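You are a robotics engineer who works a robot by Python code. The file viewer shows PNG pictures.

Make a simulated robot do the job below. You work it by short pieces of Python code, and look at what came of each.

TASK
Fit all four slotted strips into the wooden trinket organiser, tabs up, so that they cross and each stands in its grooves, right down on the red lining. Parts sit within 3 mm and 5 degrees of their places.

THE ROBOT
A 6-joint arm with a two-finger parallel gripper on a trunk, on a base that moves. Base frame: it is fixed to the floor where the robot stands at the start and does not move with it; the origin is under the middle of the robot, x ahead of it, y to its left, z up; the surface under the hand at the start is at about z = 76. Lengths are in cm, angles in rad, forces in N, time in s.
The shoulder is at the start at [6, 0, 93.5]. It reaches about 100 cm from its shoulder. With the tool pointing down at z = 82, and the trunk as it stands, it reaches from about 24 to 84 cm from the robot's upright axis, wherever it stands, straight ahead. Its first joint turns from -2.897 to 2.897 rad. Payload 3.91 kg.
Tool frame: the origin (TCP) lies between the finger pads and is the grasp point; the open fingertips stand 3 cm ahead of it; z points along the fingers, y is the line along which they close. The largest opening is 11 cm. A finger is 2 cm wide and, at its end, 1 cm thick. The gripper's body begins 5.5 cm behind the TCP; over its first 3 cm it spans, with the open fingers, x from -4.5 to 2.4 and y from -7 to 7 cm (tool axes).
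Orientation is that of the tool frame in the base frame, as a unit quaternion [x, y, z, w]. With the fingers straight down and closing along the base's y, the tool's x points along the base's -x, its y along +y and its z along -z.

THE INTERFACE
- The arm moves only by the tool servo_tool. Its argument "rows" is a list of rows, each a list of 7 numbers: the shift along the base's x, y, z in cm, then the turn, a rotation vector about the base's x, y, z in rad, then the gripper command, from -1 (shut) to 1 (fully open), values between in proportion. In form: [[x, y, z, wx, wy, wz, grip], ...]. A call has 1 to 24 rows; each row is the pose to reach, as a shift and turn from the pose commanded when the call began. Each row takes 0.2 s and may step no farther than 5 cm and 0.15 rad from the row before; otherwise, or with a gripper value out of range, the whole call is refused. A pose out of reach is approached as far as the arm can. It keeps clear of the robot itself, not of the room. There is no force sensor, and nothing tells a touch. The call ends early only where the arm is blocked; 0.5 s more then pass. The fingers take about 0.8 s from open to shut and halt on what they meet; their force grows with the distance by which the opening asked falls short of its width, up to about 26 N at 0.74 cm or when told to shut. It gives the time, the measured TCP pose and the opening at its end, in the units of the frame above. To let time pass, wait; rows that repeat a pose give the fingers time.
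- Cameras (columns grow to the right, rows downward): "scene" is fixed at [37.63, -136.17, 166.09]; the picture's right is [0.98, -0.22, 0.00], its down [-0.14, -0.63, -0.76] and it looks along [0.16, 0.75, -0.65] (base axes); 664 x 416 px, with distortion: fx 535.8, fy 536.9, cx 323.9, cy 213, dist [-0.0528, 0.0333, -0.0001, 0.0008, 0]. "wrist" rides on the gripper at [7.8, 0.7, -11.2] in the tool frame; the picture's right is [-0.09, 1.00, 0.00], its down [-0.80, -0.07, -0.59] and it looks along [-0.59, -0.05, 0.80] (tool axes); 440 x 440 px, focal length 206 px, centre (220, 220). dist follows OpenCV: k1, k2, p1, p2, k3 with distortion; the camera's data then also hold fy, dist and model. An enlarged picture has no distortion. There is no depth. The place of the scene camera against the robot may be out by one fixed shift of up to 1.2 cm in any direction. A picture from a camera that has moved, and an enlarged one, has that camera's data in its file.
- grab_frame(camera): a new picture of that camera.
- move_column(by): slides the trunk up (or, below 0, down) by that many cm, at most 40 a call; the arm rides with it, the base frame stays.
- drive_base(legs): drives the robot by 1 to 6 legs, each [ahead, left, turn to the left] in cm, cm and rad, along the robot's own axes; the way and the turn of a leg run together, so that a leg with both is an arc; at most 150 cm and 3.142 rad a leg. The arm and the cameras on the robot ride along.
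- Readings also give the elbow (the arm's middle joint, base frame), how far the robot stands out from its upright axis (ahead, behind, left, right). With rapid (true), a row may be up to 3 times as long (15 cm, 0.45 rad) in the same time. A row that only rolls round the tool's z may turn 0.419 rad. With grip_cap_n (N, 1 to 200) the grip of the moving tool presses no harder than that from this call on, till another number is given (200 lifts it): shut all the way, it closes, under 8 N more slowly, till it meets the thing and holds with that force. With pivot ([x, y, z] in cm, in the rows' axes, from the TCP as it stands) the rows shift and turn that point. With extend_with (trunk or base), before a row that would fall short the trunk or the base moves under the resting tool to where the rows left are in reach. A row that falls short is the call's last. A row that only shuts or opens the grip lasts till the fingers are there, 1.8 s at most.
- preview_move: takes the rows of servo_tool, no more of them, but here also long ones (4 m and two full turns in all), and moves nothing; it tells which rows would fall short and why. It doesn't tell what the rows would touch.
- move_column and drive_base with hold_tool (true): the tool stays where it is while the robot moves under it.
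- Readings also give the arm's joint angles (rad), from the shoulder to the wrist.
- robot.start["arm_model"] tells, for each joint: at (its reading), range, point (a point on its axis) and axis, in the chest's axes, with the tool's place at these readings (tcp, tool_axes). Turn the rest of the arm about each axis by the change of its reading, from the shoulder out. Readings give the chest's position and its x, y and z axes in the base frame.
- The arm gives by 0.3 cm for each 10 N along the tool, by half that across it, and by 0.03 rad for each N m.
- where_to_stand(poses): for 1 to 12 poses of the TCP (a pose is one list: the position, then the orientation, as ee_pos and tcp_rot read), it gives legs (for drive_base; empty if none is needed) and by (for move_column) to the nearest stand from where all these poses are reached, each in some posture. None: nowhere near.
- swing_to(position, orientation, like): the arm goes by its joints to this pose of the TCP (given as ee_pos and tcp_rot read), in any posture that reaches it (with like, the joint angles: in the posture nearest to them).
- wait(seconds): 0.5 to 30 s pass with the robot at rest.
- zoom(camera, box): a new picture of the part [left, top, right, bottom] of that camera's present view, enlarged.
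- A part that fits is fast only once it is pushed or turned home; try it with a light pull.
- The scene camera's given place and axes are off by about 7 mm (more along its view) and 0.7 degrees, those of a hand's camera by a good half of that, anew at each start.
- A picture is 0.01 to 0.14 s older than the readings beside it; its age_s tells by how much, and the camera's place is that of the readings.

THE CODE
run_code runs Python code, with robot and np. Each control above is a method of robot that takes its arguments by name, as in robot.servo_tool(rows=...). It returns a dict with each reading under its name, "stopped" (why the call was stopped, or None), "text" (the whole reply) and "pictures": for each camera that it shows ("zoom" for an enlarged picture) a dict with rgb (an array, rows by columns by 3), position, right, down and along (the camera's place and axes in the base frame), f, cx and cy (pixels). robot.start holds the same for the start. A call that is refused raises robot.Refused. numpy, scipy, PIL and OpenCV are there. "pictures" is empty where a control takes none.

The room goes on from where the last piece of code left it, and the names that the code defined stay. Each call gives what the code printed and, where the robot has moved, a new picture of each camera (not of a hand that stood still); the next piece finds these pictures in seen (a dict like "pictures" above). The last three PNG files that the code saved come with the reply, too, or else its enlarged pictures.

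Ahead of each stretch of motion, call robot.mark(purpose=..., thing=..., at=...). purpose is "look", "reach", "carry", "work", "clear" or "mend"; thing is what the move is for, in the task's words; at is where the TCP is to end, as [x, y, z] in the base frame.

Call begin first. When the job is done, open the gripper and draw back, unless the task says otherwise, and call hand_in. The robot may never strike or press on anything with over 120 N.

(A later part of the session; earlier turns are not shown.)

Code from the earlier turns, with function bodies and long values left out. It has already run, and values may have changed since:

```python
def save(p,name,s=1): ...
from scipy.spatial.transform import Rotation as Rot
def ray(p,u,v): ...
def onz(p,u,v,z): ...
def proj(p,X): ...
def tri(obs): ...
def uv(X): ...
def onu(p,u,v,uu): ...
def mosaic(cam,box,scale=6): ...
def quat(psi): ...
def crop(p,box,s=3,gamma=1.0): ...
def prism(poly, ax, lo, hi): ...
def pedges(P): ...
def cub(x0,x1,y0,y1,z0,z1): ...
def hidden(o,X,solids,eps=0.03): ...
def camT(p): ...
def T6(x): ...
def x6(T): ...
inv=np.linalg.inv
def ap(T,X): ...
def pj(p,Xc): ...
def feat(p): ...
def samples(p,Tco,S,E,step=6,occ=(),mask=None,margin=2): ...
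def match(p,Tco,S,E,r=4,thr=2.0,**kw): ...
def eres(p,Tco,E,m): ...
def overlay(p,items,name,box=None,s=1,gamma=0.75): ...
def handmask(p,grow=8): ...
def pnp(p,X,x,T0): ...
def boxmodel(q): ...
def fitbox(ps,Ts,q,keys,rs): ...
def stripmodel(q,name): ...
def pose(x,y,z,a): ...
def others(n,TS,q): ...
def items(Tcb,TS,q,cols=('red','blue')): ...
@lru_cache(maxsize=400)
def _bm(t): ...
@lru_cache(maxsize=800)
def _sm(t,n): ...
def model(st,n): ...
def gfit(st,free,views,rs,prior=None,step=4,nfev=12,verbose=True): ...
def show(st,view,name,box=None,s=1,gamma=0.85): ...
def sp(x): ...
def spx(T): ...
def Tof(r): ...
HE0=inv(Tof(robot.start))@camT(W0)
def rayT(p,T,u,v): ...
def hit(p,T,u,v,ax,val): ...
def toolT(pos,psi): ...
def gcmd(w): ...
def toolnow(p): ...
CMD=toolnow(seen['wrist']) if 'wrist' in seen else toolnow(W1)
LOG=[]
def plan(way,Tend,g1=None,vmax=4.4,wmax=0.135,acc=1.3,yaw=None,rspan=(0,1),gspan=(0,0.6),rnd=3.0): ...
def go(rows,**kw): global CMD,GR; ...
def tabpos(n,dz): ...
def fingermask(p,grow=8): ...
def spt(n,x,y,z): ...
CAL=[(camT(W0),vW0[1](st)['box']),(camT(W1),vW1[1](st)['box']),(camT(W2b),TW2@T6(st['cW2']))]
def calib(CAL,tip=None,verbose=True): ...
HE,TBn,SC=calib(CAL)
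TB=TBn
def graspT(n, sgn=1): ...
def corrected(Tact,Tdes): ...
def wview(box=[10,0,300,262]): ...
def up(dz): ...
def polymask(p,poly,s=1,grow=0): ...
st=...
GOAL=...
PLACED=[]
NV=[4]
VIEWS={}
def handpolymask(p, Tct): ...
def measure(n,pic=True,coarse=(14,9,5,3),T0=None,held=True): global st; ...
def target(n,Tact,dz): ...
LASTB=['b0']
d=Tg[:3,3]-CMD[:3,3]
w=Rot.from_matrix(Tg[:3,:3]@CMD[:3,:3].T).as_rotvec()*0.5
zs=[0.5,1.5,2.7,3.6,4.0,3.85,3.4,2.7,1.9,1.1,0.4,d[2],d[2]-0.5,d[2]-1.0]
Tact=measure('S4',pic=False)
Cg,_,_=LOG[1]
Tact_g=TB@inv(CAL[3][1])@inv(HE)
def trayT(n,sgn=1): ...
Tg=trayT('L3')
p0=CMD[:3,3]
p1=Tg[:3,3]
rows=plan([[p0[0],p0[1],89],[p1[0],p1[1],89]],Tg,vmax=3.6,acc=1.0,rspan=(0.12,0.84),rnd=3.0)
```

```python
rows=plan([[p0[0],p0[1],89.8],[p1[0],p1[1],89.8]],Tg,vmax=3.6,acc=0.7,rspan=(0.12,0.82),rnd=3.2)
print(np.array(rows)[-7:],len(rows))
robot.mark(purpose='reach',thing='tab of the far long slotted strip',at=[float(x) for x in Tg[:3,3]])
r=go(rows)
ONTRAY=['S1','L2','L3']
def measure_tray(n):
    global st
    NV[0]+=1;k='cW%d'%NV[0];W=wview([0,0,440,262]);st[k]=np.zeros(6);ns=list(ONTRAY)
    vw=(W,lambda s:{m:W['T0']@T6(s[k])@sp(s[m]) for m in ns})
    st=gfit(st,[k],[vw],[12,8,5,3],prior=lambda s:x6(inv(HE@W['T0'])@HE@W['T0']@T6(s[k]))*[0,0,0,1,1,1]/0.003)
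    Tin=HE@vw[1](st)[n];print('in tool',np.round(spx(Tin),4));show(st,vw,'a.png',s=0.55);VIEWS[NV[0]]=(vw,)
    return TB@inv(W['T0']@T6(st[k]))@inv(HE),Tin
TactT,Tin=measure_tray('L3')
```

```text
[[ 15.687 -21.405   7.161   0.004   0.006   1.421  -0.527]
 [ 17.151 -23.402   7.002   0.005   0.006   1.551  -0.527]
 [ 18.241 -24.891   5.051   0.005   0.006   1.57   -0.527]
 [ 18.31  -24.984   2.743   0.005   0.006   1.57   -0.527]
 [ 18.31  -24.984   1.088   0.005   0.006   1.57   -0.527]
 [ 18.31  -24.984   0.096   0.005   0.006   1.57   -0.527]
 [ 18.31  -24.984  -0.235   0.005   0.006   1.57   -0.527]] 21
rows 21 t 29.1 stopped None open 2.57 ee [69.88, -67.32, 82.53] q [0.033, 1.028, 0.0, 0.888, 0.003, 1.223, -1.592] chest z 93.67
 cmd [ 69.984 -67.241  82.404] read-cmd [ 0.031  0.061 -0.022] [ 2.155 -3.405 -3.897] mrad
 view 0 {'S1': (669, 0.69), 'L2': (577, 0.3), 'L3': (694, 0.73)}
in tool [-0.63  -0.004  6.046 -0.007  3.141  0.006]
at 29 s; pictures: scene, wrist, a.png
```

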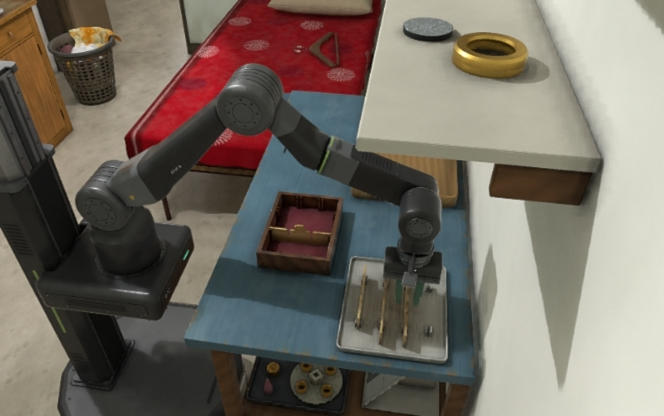

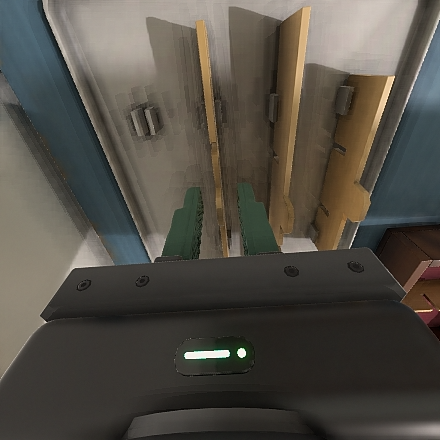

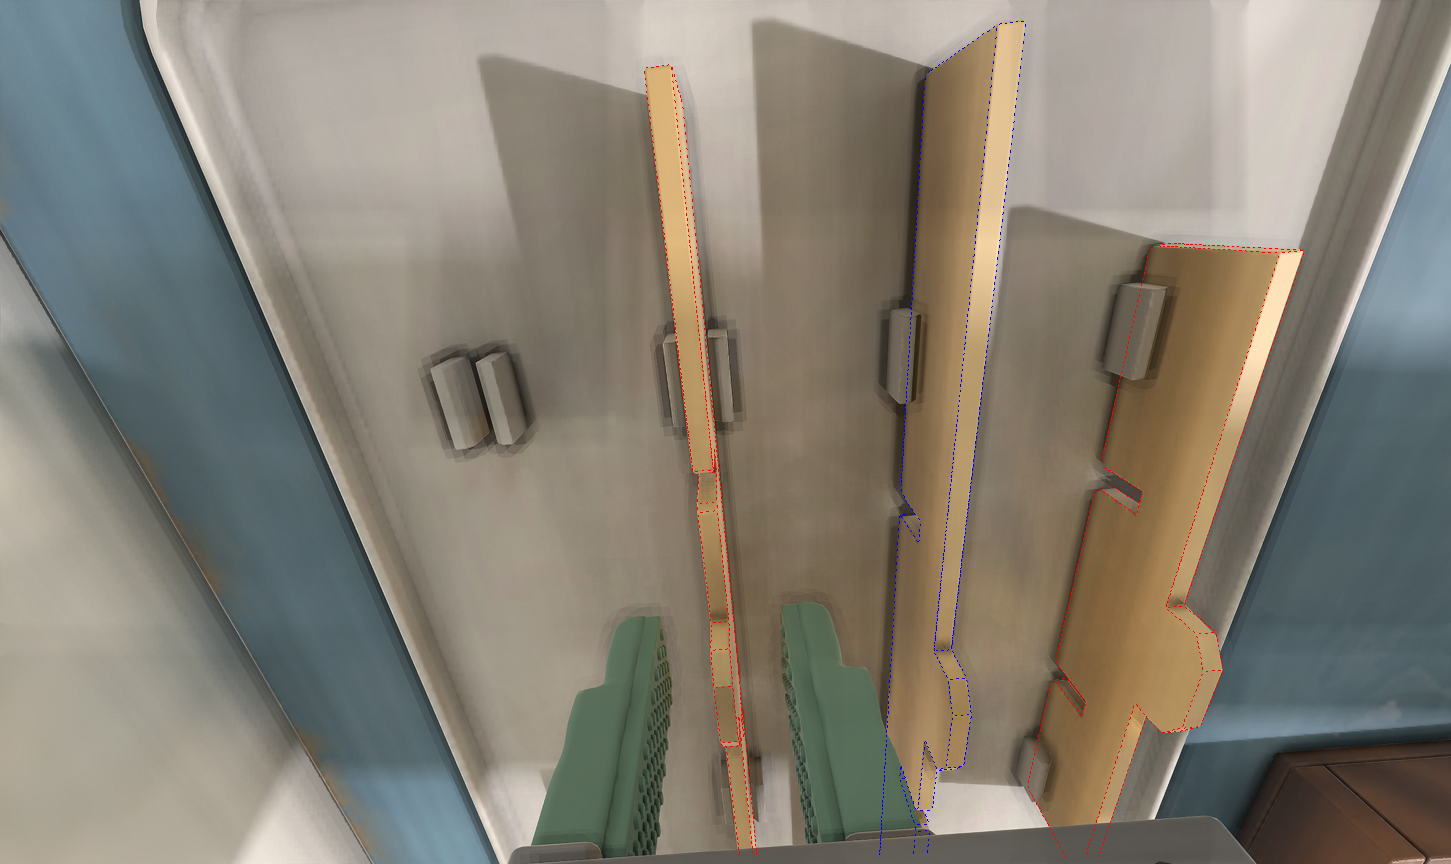

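```python
def grab(n,Tin):
    x=spx(Tin);st['in'+n]=np.array([x[0],-0.002,x[2]+0.01,-0.001,3.137,x[5]+0.003]);ONTRAY.remove(n)
    return go([[0,0,0,0,0,0,-1.0]])
def placeT(n,dz,Tact0,Cmd0):
    # command pose that puts the held strip dz above its seat, from a measured pair of tool pose and command
    b=st[LASTB[0]];Tdes=TB@pose(b[0],b[1],0,b[2])@up(dz)@GOAL[n]@inv(sp(st['in'+n]))
    T=Cmd0.copy();T[:3,3]+=Tdes[:3,3]-Tact0[:3,3];T[:3,:3]=Tdes[:3,:3]@Tact0[:3,:3].T@Cmd0[:3,:3];return T
GOAL['L3']=pose(st['a1'],0,-st['D'],np.pi/2);GOAL['L2']=pose(st['a2'],0,-st['D'],np.pi/2)
# reference pair measured over the organiser with the first strip at the groove mouth
Cb=LOG[4][0];Tact_b=TB@inv(VIEWS[5][0][1](st)['box'])@inv(HE)
r=grab('L3',Tin)
assert 0.25<r['opening']<0.45
Tg=placeT('L3',st['D']+3.2,Tact_b,Cb);print(Tg)
T1=CMD.copy();T1[2,3]=Tg[2,3]+0.3
robot.mark(purpose='carry',thing='long slotted strip',at=[float(x) for x in Tg[:3,3]])
r=go(plan([],T1,vmax=3.0,acc=1.2))
dy=Rot.from_matrix(Tg[:3,:3]@CMD[:3,:3].T).as_euler('ZYX')[0];dy=dy-2*np.pi if dy>0 else dy
rows=plan([],Tg,vmax=4,acc=1.7,wmax=0.147,yaw=dy)
print(dy,len(rows));print(np.array(rows)[[0,1,2,-3,-2,-1]]);print(robot.preview_move(rows=rows)['text'])
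```

```text
rows 1 t 29.8 stopped None open 0.32 ee [69.86, -67.34, 82.55] q [0.033, 1.028, 0.0, 0.888, 0.003, 1.225, -1.592] chest z 93.67
 cmd [ 69.984 -67.241  82.404] read-cmd [ 0.01   0.036 -0.012] [ 2.626 -2.527 -3.825] mrad
[[  0.357   0.934  -0.01   50.378]
 [  0.934  -0.357  -0.004 -38.19 ]
 [ -0.007  -0.008  -1.     89.952]
 [  0.      0.      0.      1.   ]]
rows 6 t 31.5 stopped None open 0.32 ee [70.0, -67.21, 90.09] q [0.033, 0.949, 0.0, 0.813, 0.003, 1.379, -1.592] chest z 93.67
 cmd [ 69.984 -67.241  90.252] read-cmd [-0.096 -0.062 -0.014] [ 3.11  -3.021 -2.148] mrad
-3.1365350642714294 24
[[ -0.191   0.283  -0.003  -0.      0.     -0.031  -1.   ]
 [ -0.763   1.131  -0.012  -0.      0.     -0.122  -1.   ]
 [ -1.643   2.434  -0.025  -0.      0.001  -0.263  -1.   ]
 [-18.843  27.92   -0.288  -0.016  -0.002  -3.014  -1.   ]
 [-19.416  28.768  -0.297  -0.017  -0.003  -3.106  -1.   ]
 [-19.606  29.051  -0.3    -0.018  -0.004  -3.136  -1.   ]]
every row is in reach
at 31 s; pictures: scene, wrist
```

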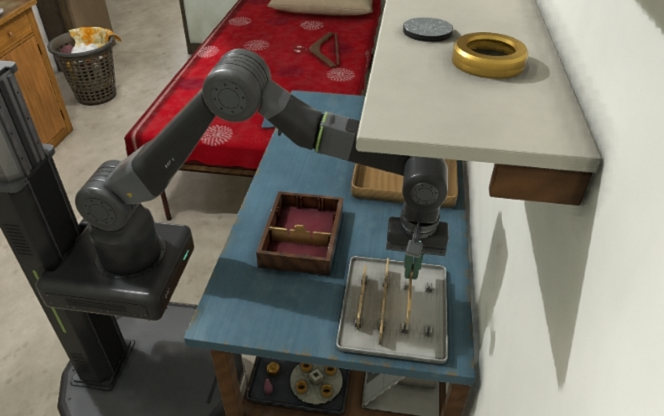

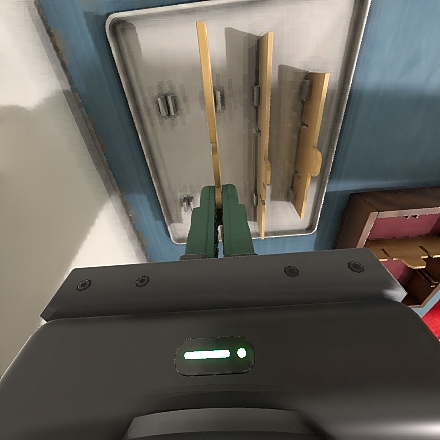

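```python
r=go(rows)
TBloc=camT(VIEWS[NV[0]-1][0][0])@inv(HE0)@HE@VIEWS[NV[0]-1][0][1](st)['box']
b=st[LASTB[0]];TBloc=TB@pose(b[0],b[1]-0.07,0.03,b[2])
Tact=measure('L3',coarse=(22,14,9,5,3))
```

```text
rows 24 t 37.2 stopped None open 0.32 ee [50.49, -38.07, 90.04] q [-0.464, 0.401, 0.0, 1.772, -0.003, 0.977, 2.04] chest z 93.5
 cmd [ 50.378 -38.19   89.952] read-cmd [ 0.068 -0.022  0.044] [-0.956 -0.563  2.367] mrad
 view 0 {'box': (1798, 0.49), 'S4': (220, 0.19), 'L3': (496, 0.14)}
 view 1 {'box': (1413, 0.36), 'S4': (209, 0.29), 'L3': (178, 0.23)}
box shift [-0.031  0.061  0.003]
 placed S4 [ 0.028  0.006 -0.026  0.001  0.    -0.001]
in hand [-0.684  0.     6.027 -0.004  3.135 -0.003] 
strip vs goal (along, across, up, yaw, roll, pitch) [ 0.01  -0.008  7.186  0.009  0.002  0.012]
at 37 s; pictures: scene, wrist, a.png, b.png
```

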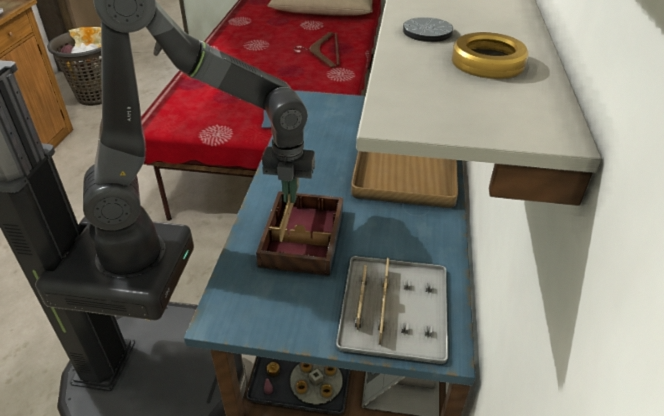

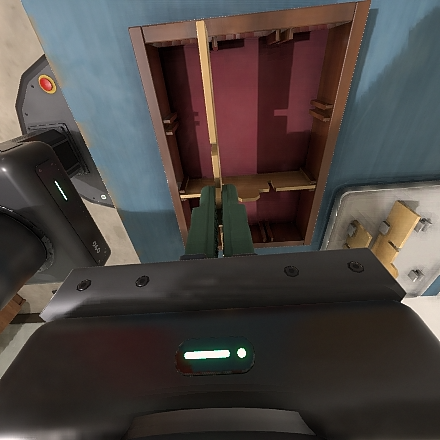

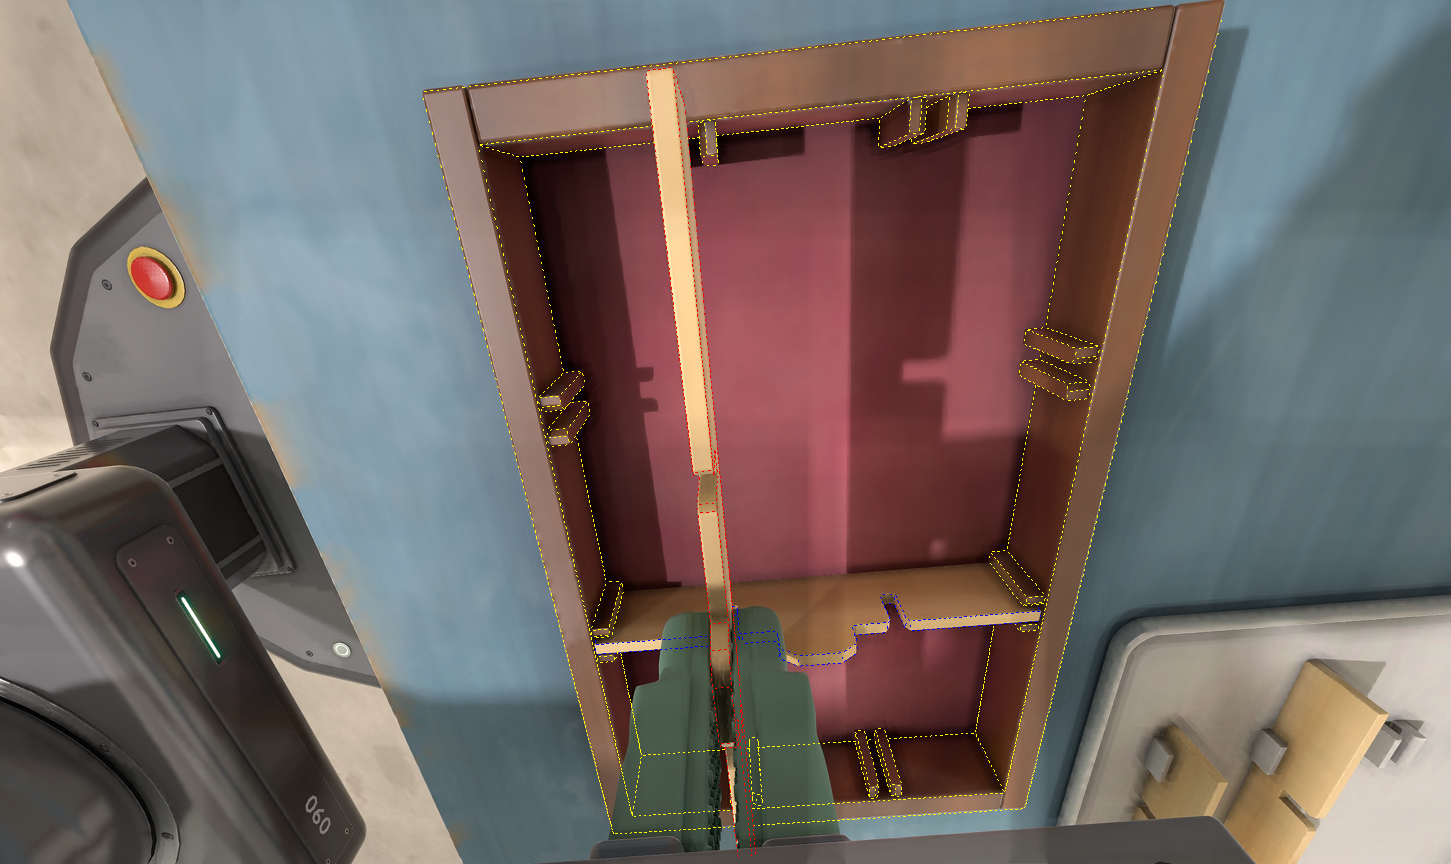

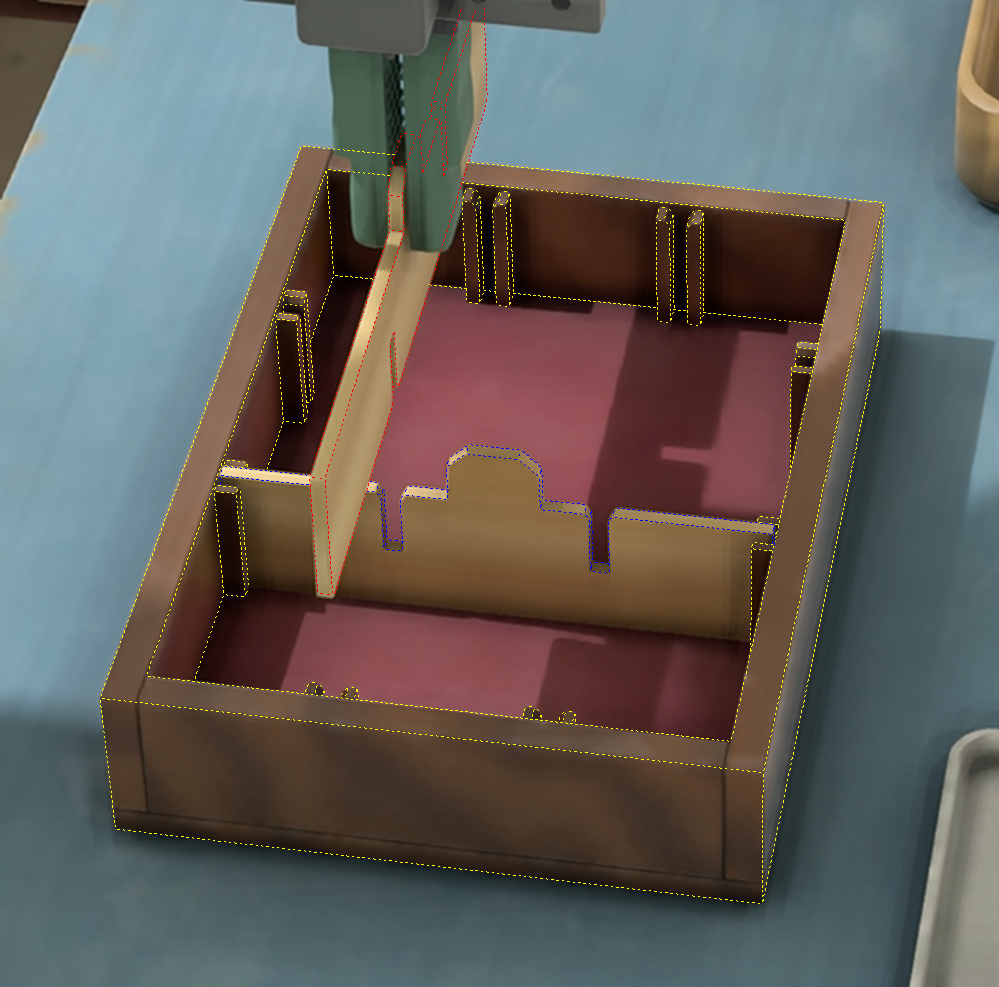

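```python
Tg=target('L3',Tact,st['D']+0.2)
rows=plan([],Tg,vmax=1.2,acc=0.5,rspan=(0,0.7))
robot.mark(purpose='carry',thing='long slotted strip',at=[float(x) for x in Tg[:3,3]])
r=go(rows)
Tact=measure('L3',coarse=(22,14,9,5,3))
```

```text
rows 5 t 38.5 stopped None open 0.32 ee [50.39, -38.22, 86.97] q [-0.459, 0.457, 0.0, 1.803, 0.005, 0.887, 2.039] chest z 93.5
 cmd [ 50.337 -38.26   86.926] read-cmd [0.021 0.071 0.067] [-3.717  4.808  2.642] mrad
 view 0 {'box': (1781, 0.55), 'S4': (228, 0.26), 'L3': (498, 0.13)}
 view 1 {'box': (1266, 0.36), 'S4': (205, 0.29), 'L3': (181, 0.24)}
box shift [-0.03   0.063  0.003]
 placed S4 [ 0.026 -0.002 -0.029  0.001 -0.002 -0.001]
in hand [-0.674 -0.001  6.042 -0.003  3.136  0.001] 
strip vs goal (along, across, up, yaw, roll, pitch) [ 0.018 -0.025  4.053 -0.     0.004 -0.   ]
at 39 s; pictures: scene, wrist, a.png, b.png
```

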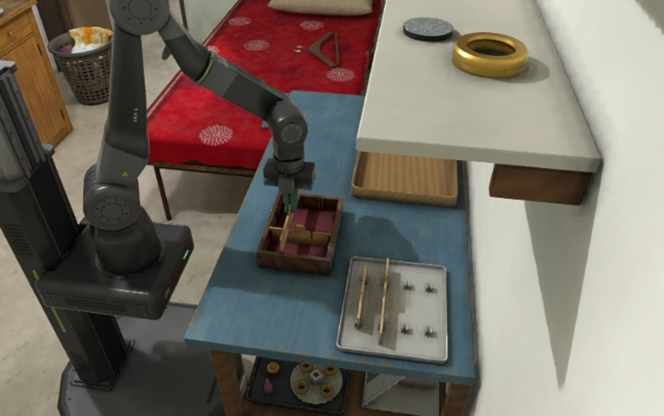

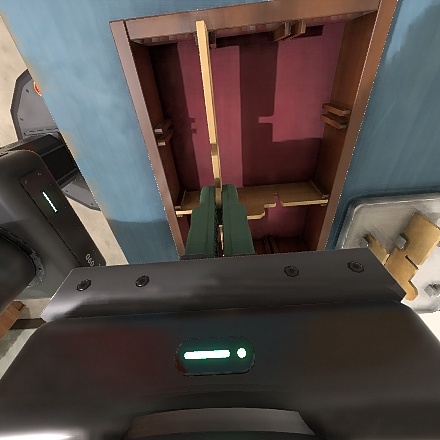

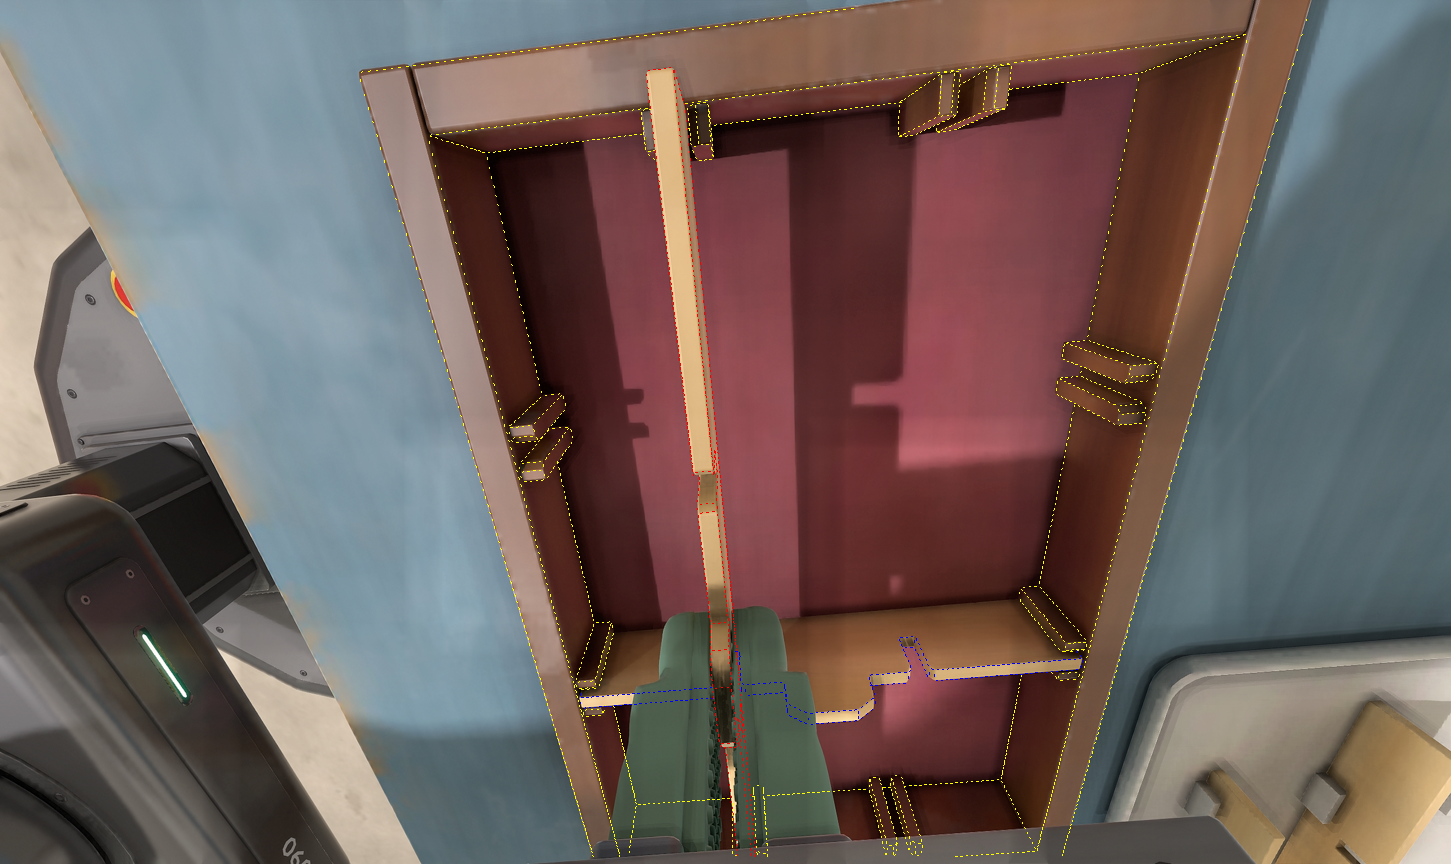

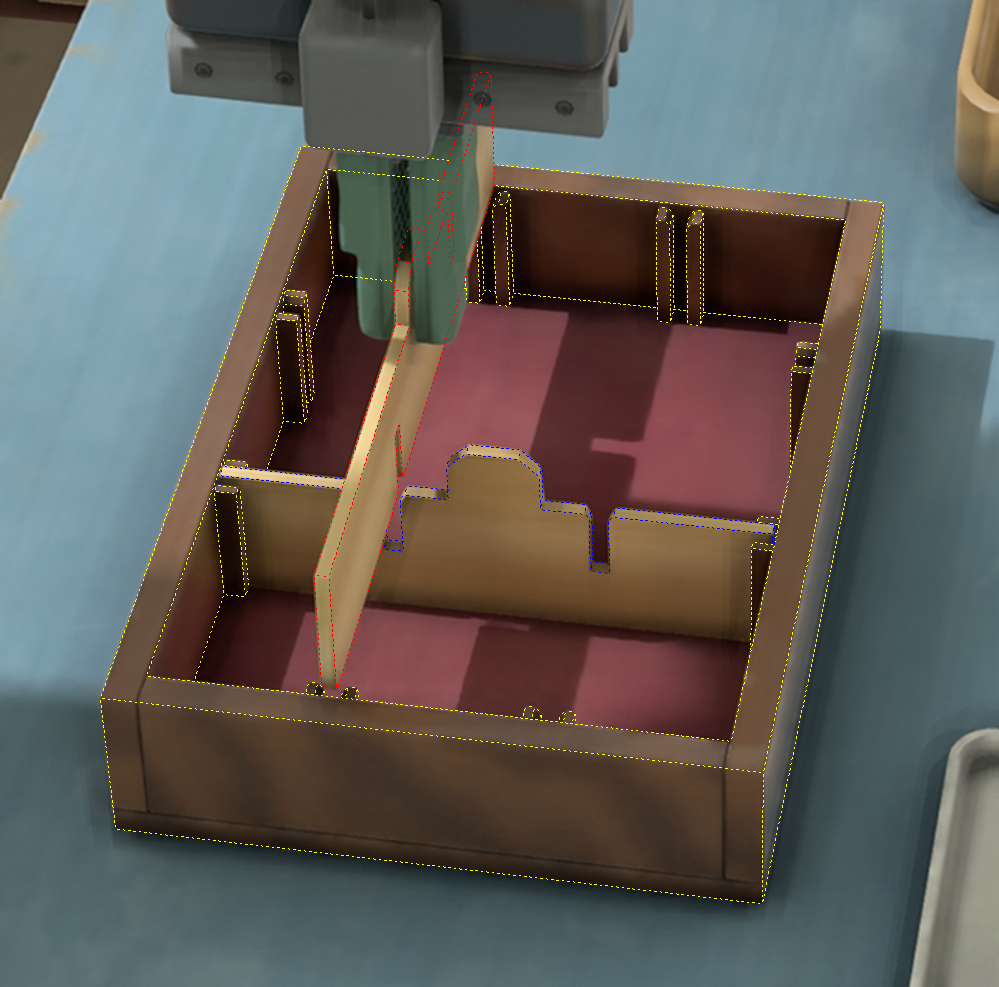

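```python
def insert(n,Tact,what):
    Tg=target(n,Tact,-0.3);dz=CMD[2,3]-Tg[2,3]
    rows=plan([Tg[:3,3]+[0,0,dz-0.3]],Tg,vmax=0.65,acc=0.3,rspan=(0,0.15),rnd=0.2)
    robot.mark(purpose='work',thing=what+', down its grooves onto the red lining',at=[float(x) for x in Tg[:3,3]])
    return go(rows)
r=insert('L3',Tact,'long slotted strip')
Tact=measure('L3',coarse=(22,14,9,5,3))
```

```text
rows 9 t 40.5 stopped None open 0.32 ee [50.41, -38.34, 82.73] q [-0.461, 0.539, 0.0, 1.847, -0.003, 0.756, 2.047] chest z 93.52
 cmd [ 50.284 -38.257  82.573] read-cmd [0.022 0.029 0.236] [-9.182 -1.282 -0.772] mrad
 view 0 {'box': (1842, 0.59), 'S4': (291, 0.35), 'L3': (496, 0.15)}
 view 1 {'box': (1072, 0.34), 'S4': (188, 0.33), 'L3': (90, 0.2)}
box shift [0.    0.028 0.003]
 placed S4 [-0.002  0.019 -0.011  0.001 -0.     0.   ]
in hand [-0.654 -0.004  6.061 -0.003  3.137  0.008] 
strip vs goal (along, across, up, yaw, roll, pitch) [-0.03  -0.043 -0.005 -0.    -0.008 -0.004]
at 41 s; pictures: scene, wrist, a.png, b.png
```

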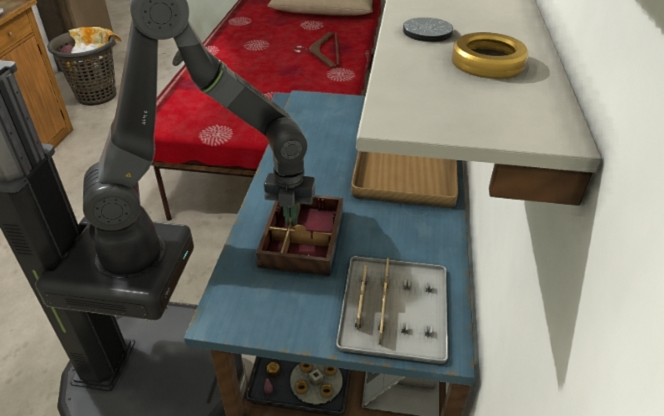

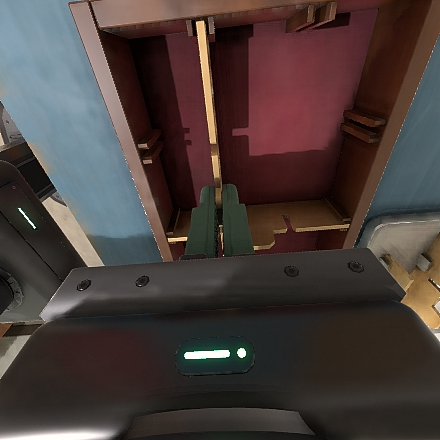

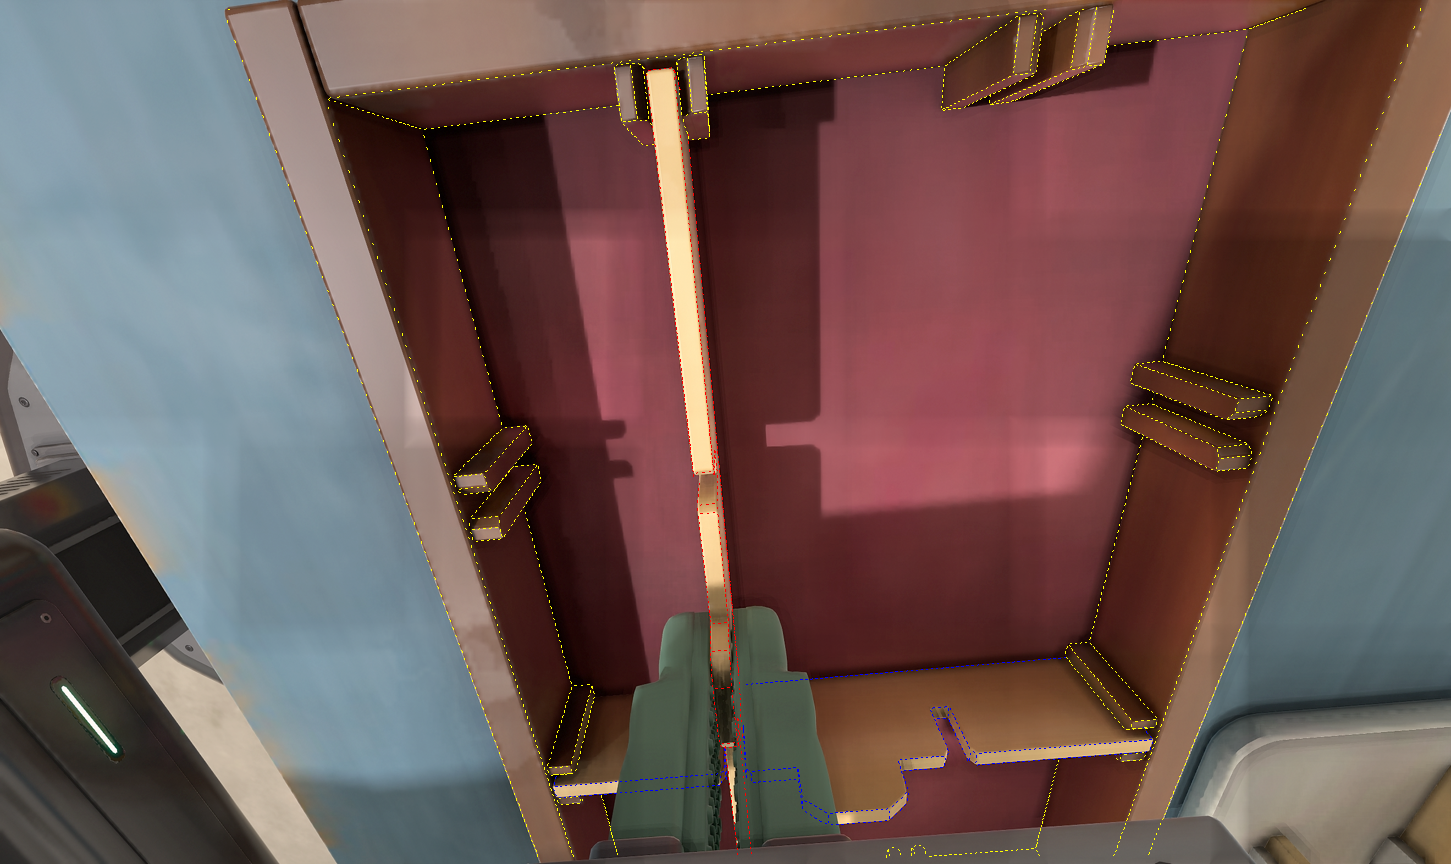

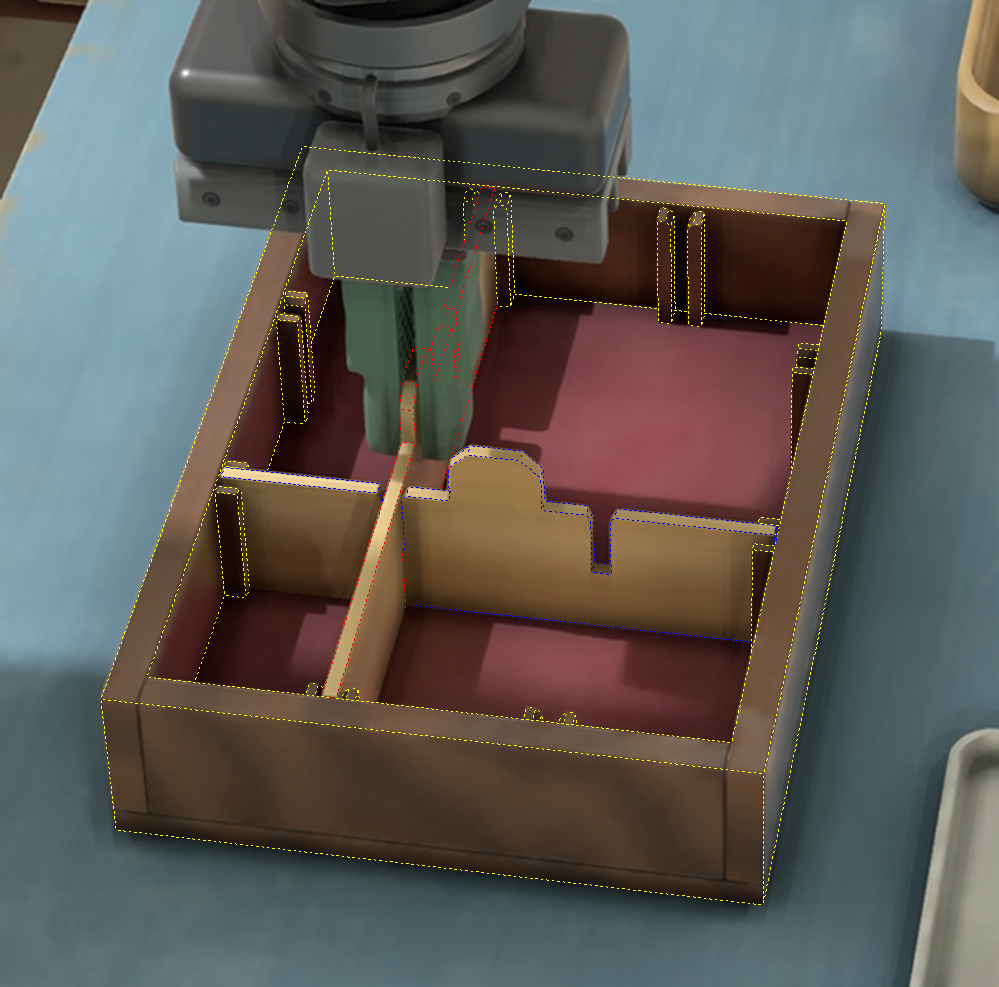

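```python
Cb2=LOG[-2][0];vm=VIEWS[NV[0]-1];bm=st['bcW%d'%(NV[0]-1)]
Tact_b2=TB@pose(bm[0],bm[1],0,bm[2])@inv(vm[0][1](st)['box'])@inv(HE)
def release(n,Tact,what):
    st['p'+n]=spx(Tact@sp(st['in'+n]));PLACED.append(n)
    robot.mark(purpose='clear',thing=what,at=[float(x) for x in CMD[:3,3]])
    return go([[0,0,0,0,0,0,gcmd(2.6)]])
r=release('L3',Tact,'long slotted strip')
Tg=trayT('L2');p0=CMD[:3,3];p1=Tg[:3,3]
rows=plan([[p0[0],p0[1],89.8],[p1[0],p1[1],89.8]],Tg,vmax=3.4,acc=0.7,rspan=(0.12,0.82),rnd=3.2)
print(np.array(rows)[[0,1,2,3,4,-7,-6,-5,-4,-3,-2,-1]],len(rows))
robot.mark(purpose='reach',thing='tab of the second long slotted strip',at=[float(x) for x in Tg[:3,3]])
r=go(rows)
TactT,Tin=measure_tray('L2')
```

```text
rows 1 t 41.3 stopped None open 2.62 ee [50.29, -38.42, 82.62] q [-0.459, 0.543, 0.0, 1.848, 0.007, 0.747, 2.035] chest z 93.49
 cmd [ 50.284 -38.257  82.573] read-cmd [-0.06  -0.017 -0.053] [-1.52   0.021  2.507] mrad
[[  0.      0.      0.327   0.      0.      0.     -0.527]
 [  0.      0.      1.309   0.      0.      0.     -0.527]
 [  0.      0.      2.945   0.      0.      0.     -0.527]
 [  0.075  -0.126   5.223  -0.     -0.      0.     -0.527]
 [  1.114  -1.863   7.126  -0.001  -0.      0.     -0.527]
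 [ 12.922 -21.607   7.227  -0.005  -0.001   0.003  -0.527]
 [ 14.602 -24.417   7.079  -0.006  -0.002   0.004  -0.527]
 [ 15.575 -26.044   5.047  -0.006  -0.002   0.004  -0.527]
 [ 15.626 -26.129   2.763  -0.006  -0.002   0.004  -0.527]
 [ 15.626 -26.129   1.127  -0.006  -0.002   0.004  -0.527]
 [ 15.626 -26.129   0.146  -0.006  -0.002   0.004  -0.527]
 [ 15.626 -26.129  -0.182  -0.006  -0.002   0.004  -0.527]] 18
rows 18 t 45.8 stopped None open 2.62 ee [66.04, -64.3, 82.61] q [0.014, 0.923, 0.0, 1.101, 0.002, 1.117, 1.567] chest z 93.42
 cmd [ 65.911 -64.387  82.391] read-cmd [-0.079  0.049  0.093] [ 1.441  2.495 -1.475] mrad
 view 0 {'S1': (493, 0.66), 'L2': (690, 0.6)}
in tool [-0.578  0.1    6.059 -0.005  3.137 -0.   ]
at 46 s; pictures: scene, wrist, a.png
```

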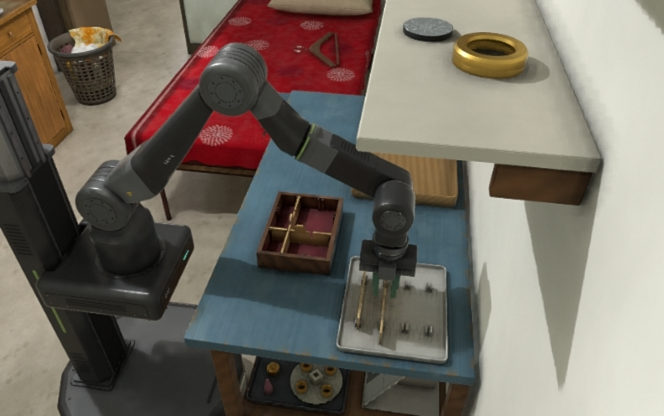

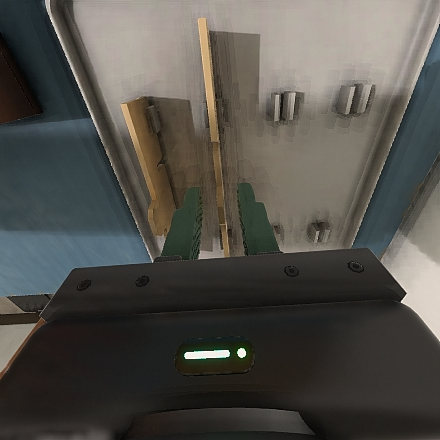

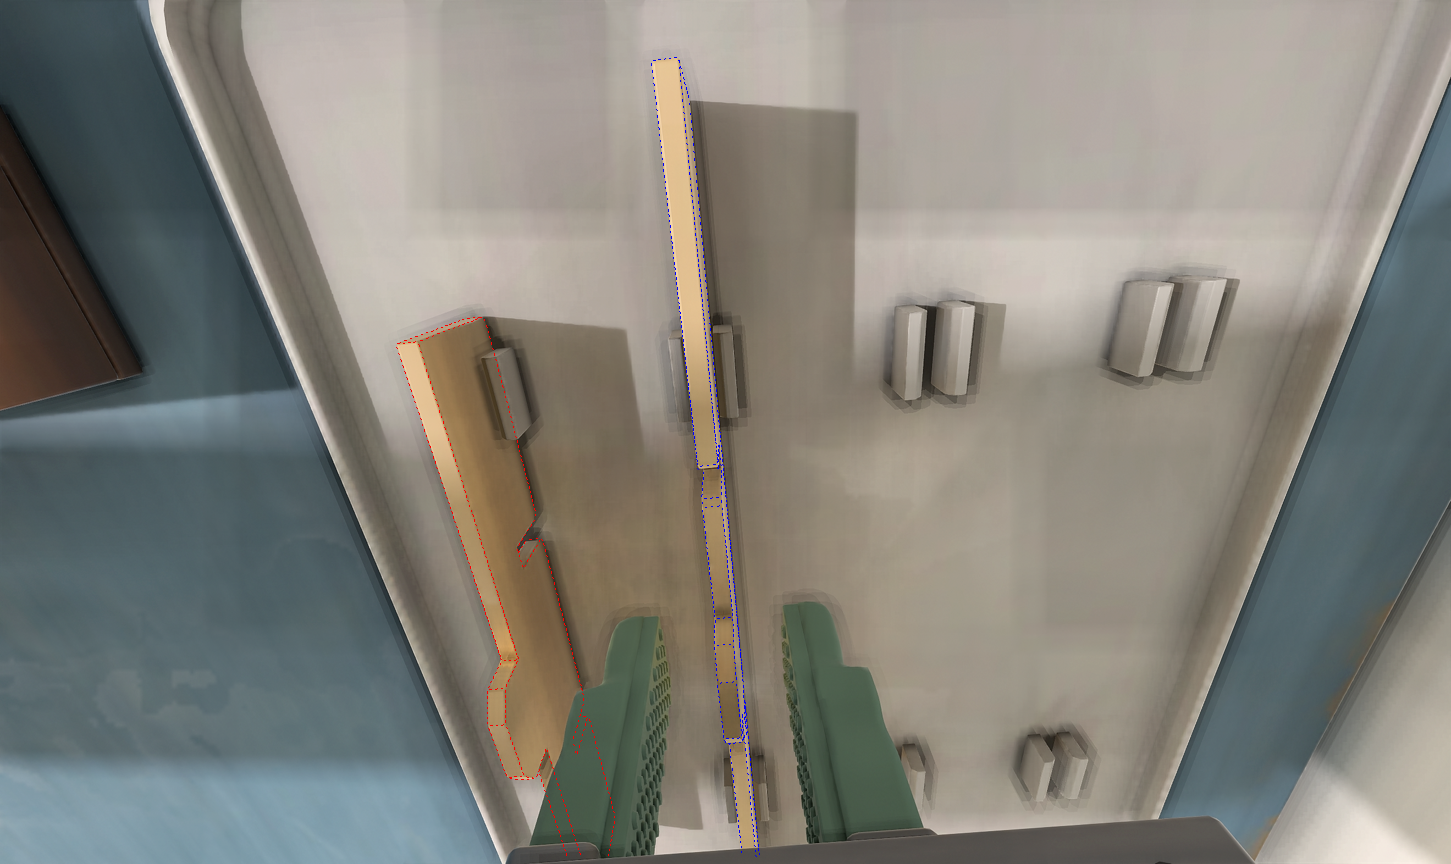

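```python
def grab(n,Tin):
    x=spx(Tin);st['in'+n]=np.array([x[0]-0.02,-0.002,x[2],-0.002,3.137,x[5]]);ONTRAY.remove(n)
    d=[float(v) for v in CMD[:3,:3]@np.array([0,x[1]*0.85,0])]
    return go([d+[0,0,0,gcmd(1.4)],d+[0,0,0,-1.0]] if abs(x[1])>0.05 else [[0,0,0,0,0,0,-1.0]])
r=grab('L2',Tin)
assert 0.25<r['opening']<0.45
Tg=placeT('L2',st['D']+0.8,Tact_b2,Cb2);p0=CMD[:3,3];p1=Tg[:3,3]
rows=plan([[p0[0],p0[1],91.3],[p1[0],p1[1],91.3]],Tg,vmax=3.0,acc=0.6,rspan=(0.2,0.85),rnd=2.8)
print(np.array(rows)[:,:3],len(rows))
robot.mark(purpose='carry',thing='second long slotted strip',at=[float(x) for x in Tg[:3,3]])
r=go(rows)
Tact=measure('L2',coarse=(22,14,9,5,3))
```

```text
rows 2 t 47.0 stopped None open 0.34 ee [65.94, -64.5, 82.52] q [0.016, 0.923, 0.0, 1.103, 0.003, 1.11, 1.566] chest z 93.42
 cmd [ 65.99  -64.418  82.391] read-cmd [-0.097  0.077  0.089] [ 1.023 -2.4   -1.934] mrad
[[  0.      0.      0.274]
 [  0.      0.      1.098]
 [  0.      0.      2.47 ]
 [  0.      0.      4.391]
 [ -0.026   0.059   6.857]
 [ -0.749   1.716   8.815]
 [ -1.895   4.339   8.909]
 [ -3.043   6.969   8.909]
 [ -4.191   9.599   8.909]
 [ -5.339  12.228   8.909]
 [ -6.487  14.858   8.909]
 [ -7.635  17.487   8.909]
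 [ -8.777  20.104   8.909]
 [ -9.761  22.359   8.795]
 [-10.353  23.714   7.673]
 [-10.478  23.999   6.349]
 [-10.482  24.01    5.526]
 [-10.482  24.01    5.251]] 18
rows 18 t 50.9 stopped None open 0.34 ee [55.52, -40.29, 87.72] q [-0.401, 0.538, 0.0, 1.646, 0.009, 0.96, 1.979] chest z 93.57
 cmd [ 55.508 -40.408  87.642] read-cmd [-0.042  0.256 -0.005] [1.71  5.437 0.982] mrad
 view 0 {'box': (1680, 0.6), 'S4': (190, 0.2), 'L3': (470, 0.18), 'L2': (503, 0.16)}
 view 1 {'box': (1119, 0.35), 'S4': (189, 0.34), 'L3': (183, 0.23), 'L2': (169, 0.08)}
box shift [-0.004  0.033  0.003]
 placed S4 [ 0.019  0.02  -0.034  0.002  0.004 -0.001]
 placed L3 [-0.038 -0.016 -0.047 -0.     0.    -0.001]
in hand [-0.586  0.002  6.001 -0.003  3.135 -0.002] 
strip vs goal (along, across, up, yaw, roll, pitch) [ 0.165  0.039  4.82  -0.    -0.001 -0.003]
at 51 s; pictures: scene, wrist, a.png, b.png
```

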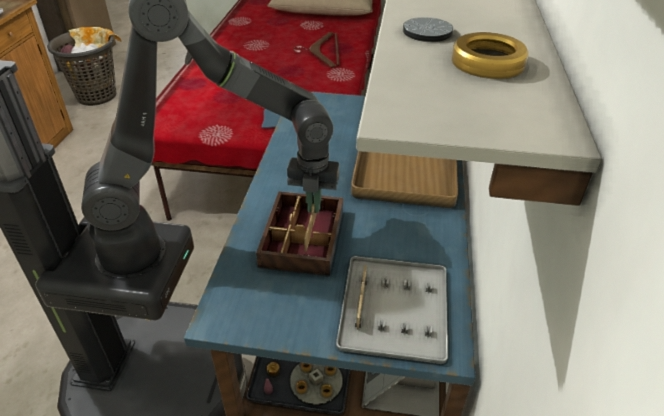

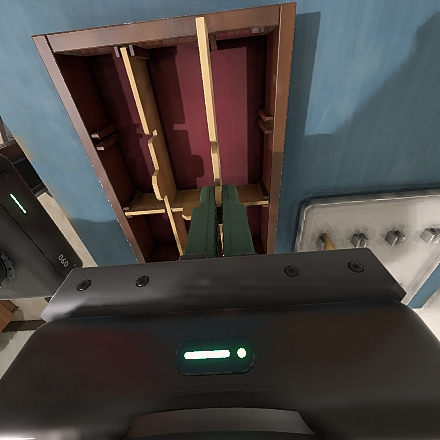

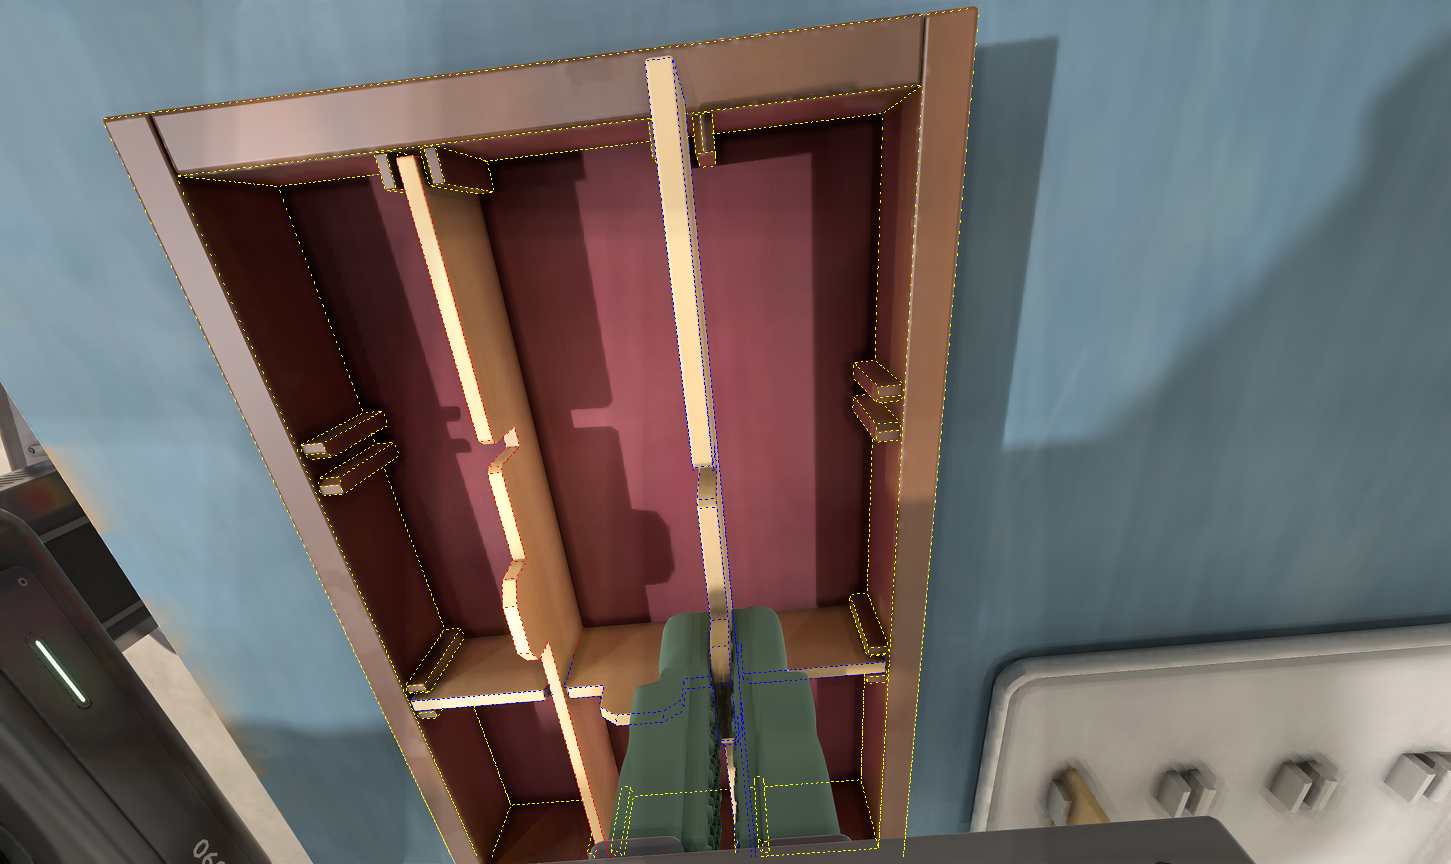

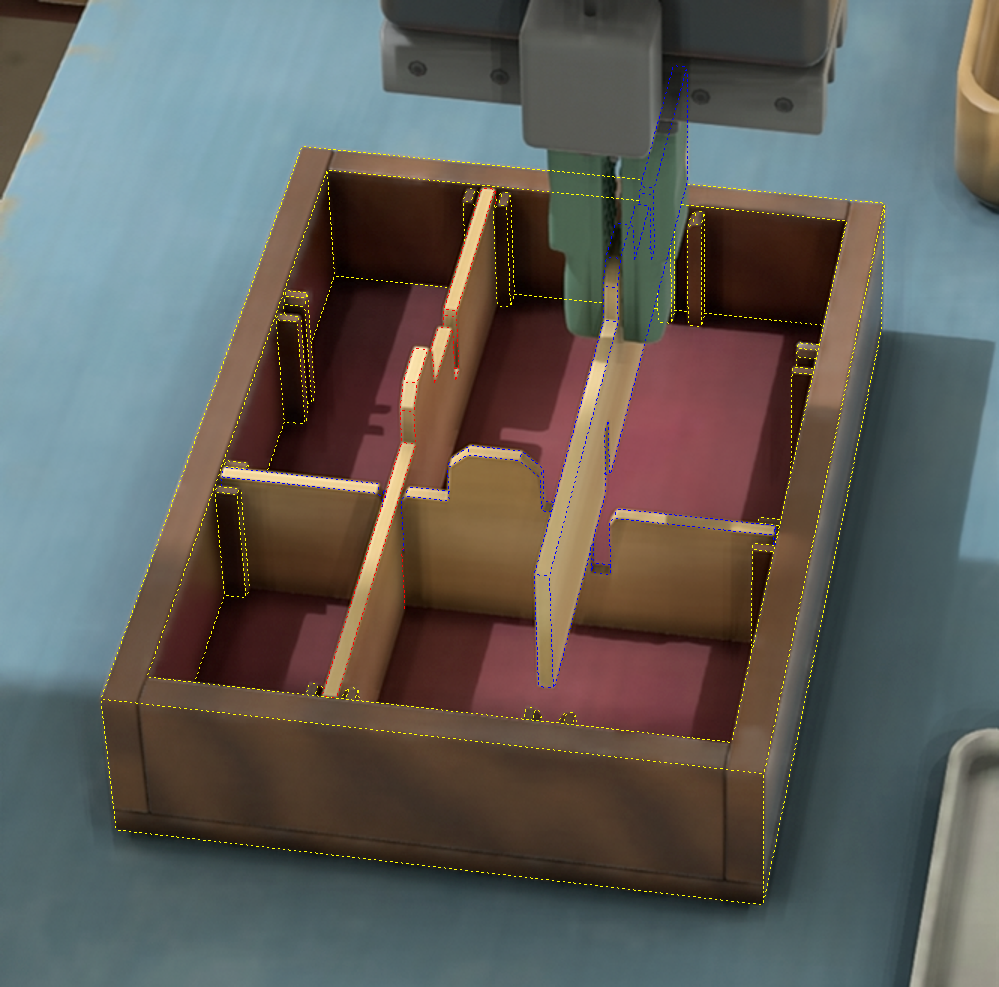

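```python
Tg=target('L2',Tact,st['D']+0.15)
rows=plan([],Tg,vmax=0.7,acc=0.4)
robot.mark(purpose='carry',thing='second long slotted strip',at=[float(x) for x in Tg[:3,3]])
r=go(rows)
Tact=measure('L2',coarse=(22,14,9,5,3))
```

```text
rows 3 t 51.8 stopped None open 0.34 ee [55.47, -40.49, 86.83] q [-0.396, 0.548, 0.0, 1.651, 0.009, 0.941, 1.976] chest z 93.57
 cmd [ 55.497 -40.561  86.922] read-cmd [0.032 0.203 0.103] [ 4.021 -0.519 -0.662] mrad
 view 0 {'box': (1711, 0.67), 'S4': (200, 0.25), 'L3': (487, 0.18), 'L2': (515, 0.12)}
 view 1 {'box': (1077, 0.34), 'S4': (185, 0.33), 'L3': (175, 0.3), 'L2': (173, 0.13)}
box shift [-0.003  0.034  0.003]
 placed S4 [ 0.016  0.022 -0.036  0.002  0.004 -0.001]
 placed L3 [-0.045 -0.016 -0.049 -0.     0.001 -0.001]
in hand [-0.554  0.003  6.034 -0.003  3.135 -0.   ] 
strip vs goal (along, across, up, yaw, roll, pitch) [ 0.007 -0.05   4.095 -0.    -0.002 -0.006]
at 52 s; pictures: scene, wrist, a.png, b.png
```

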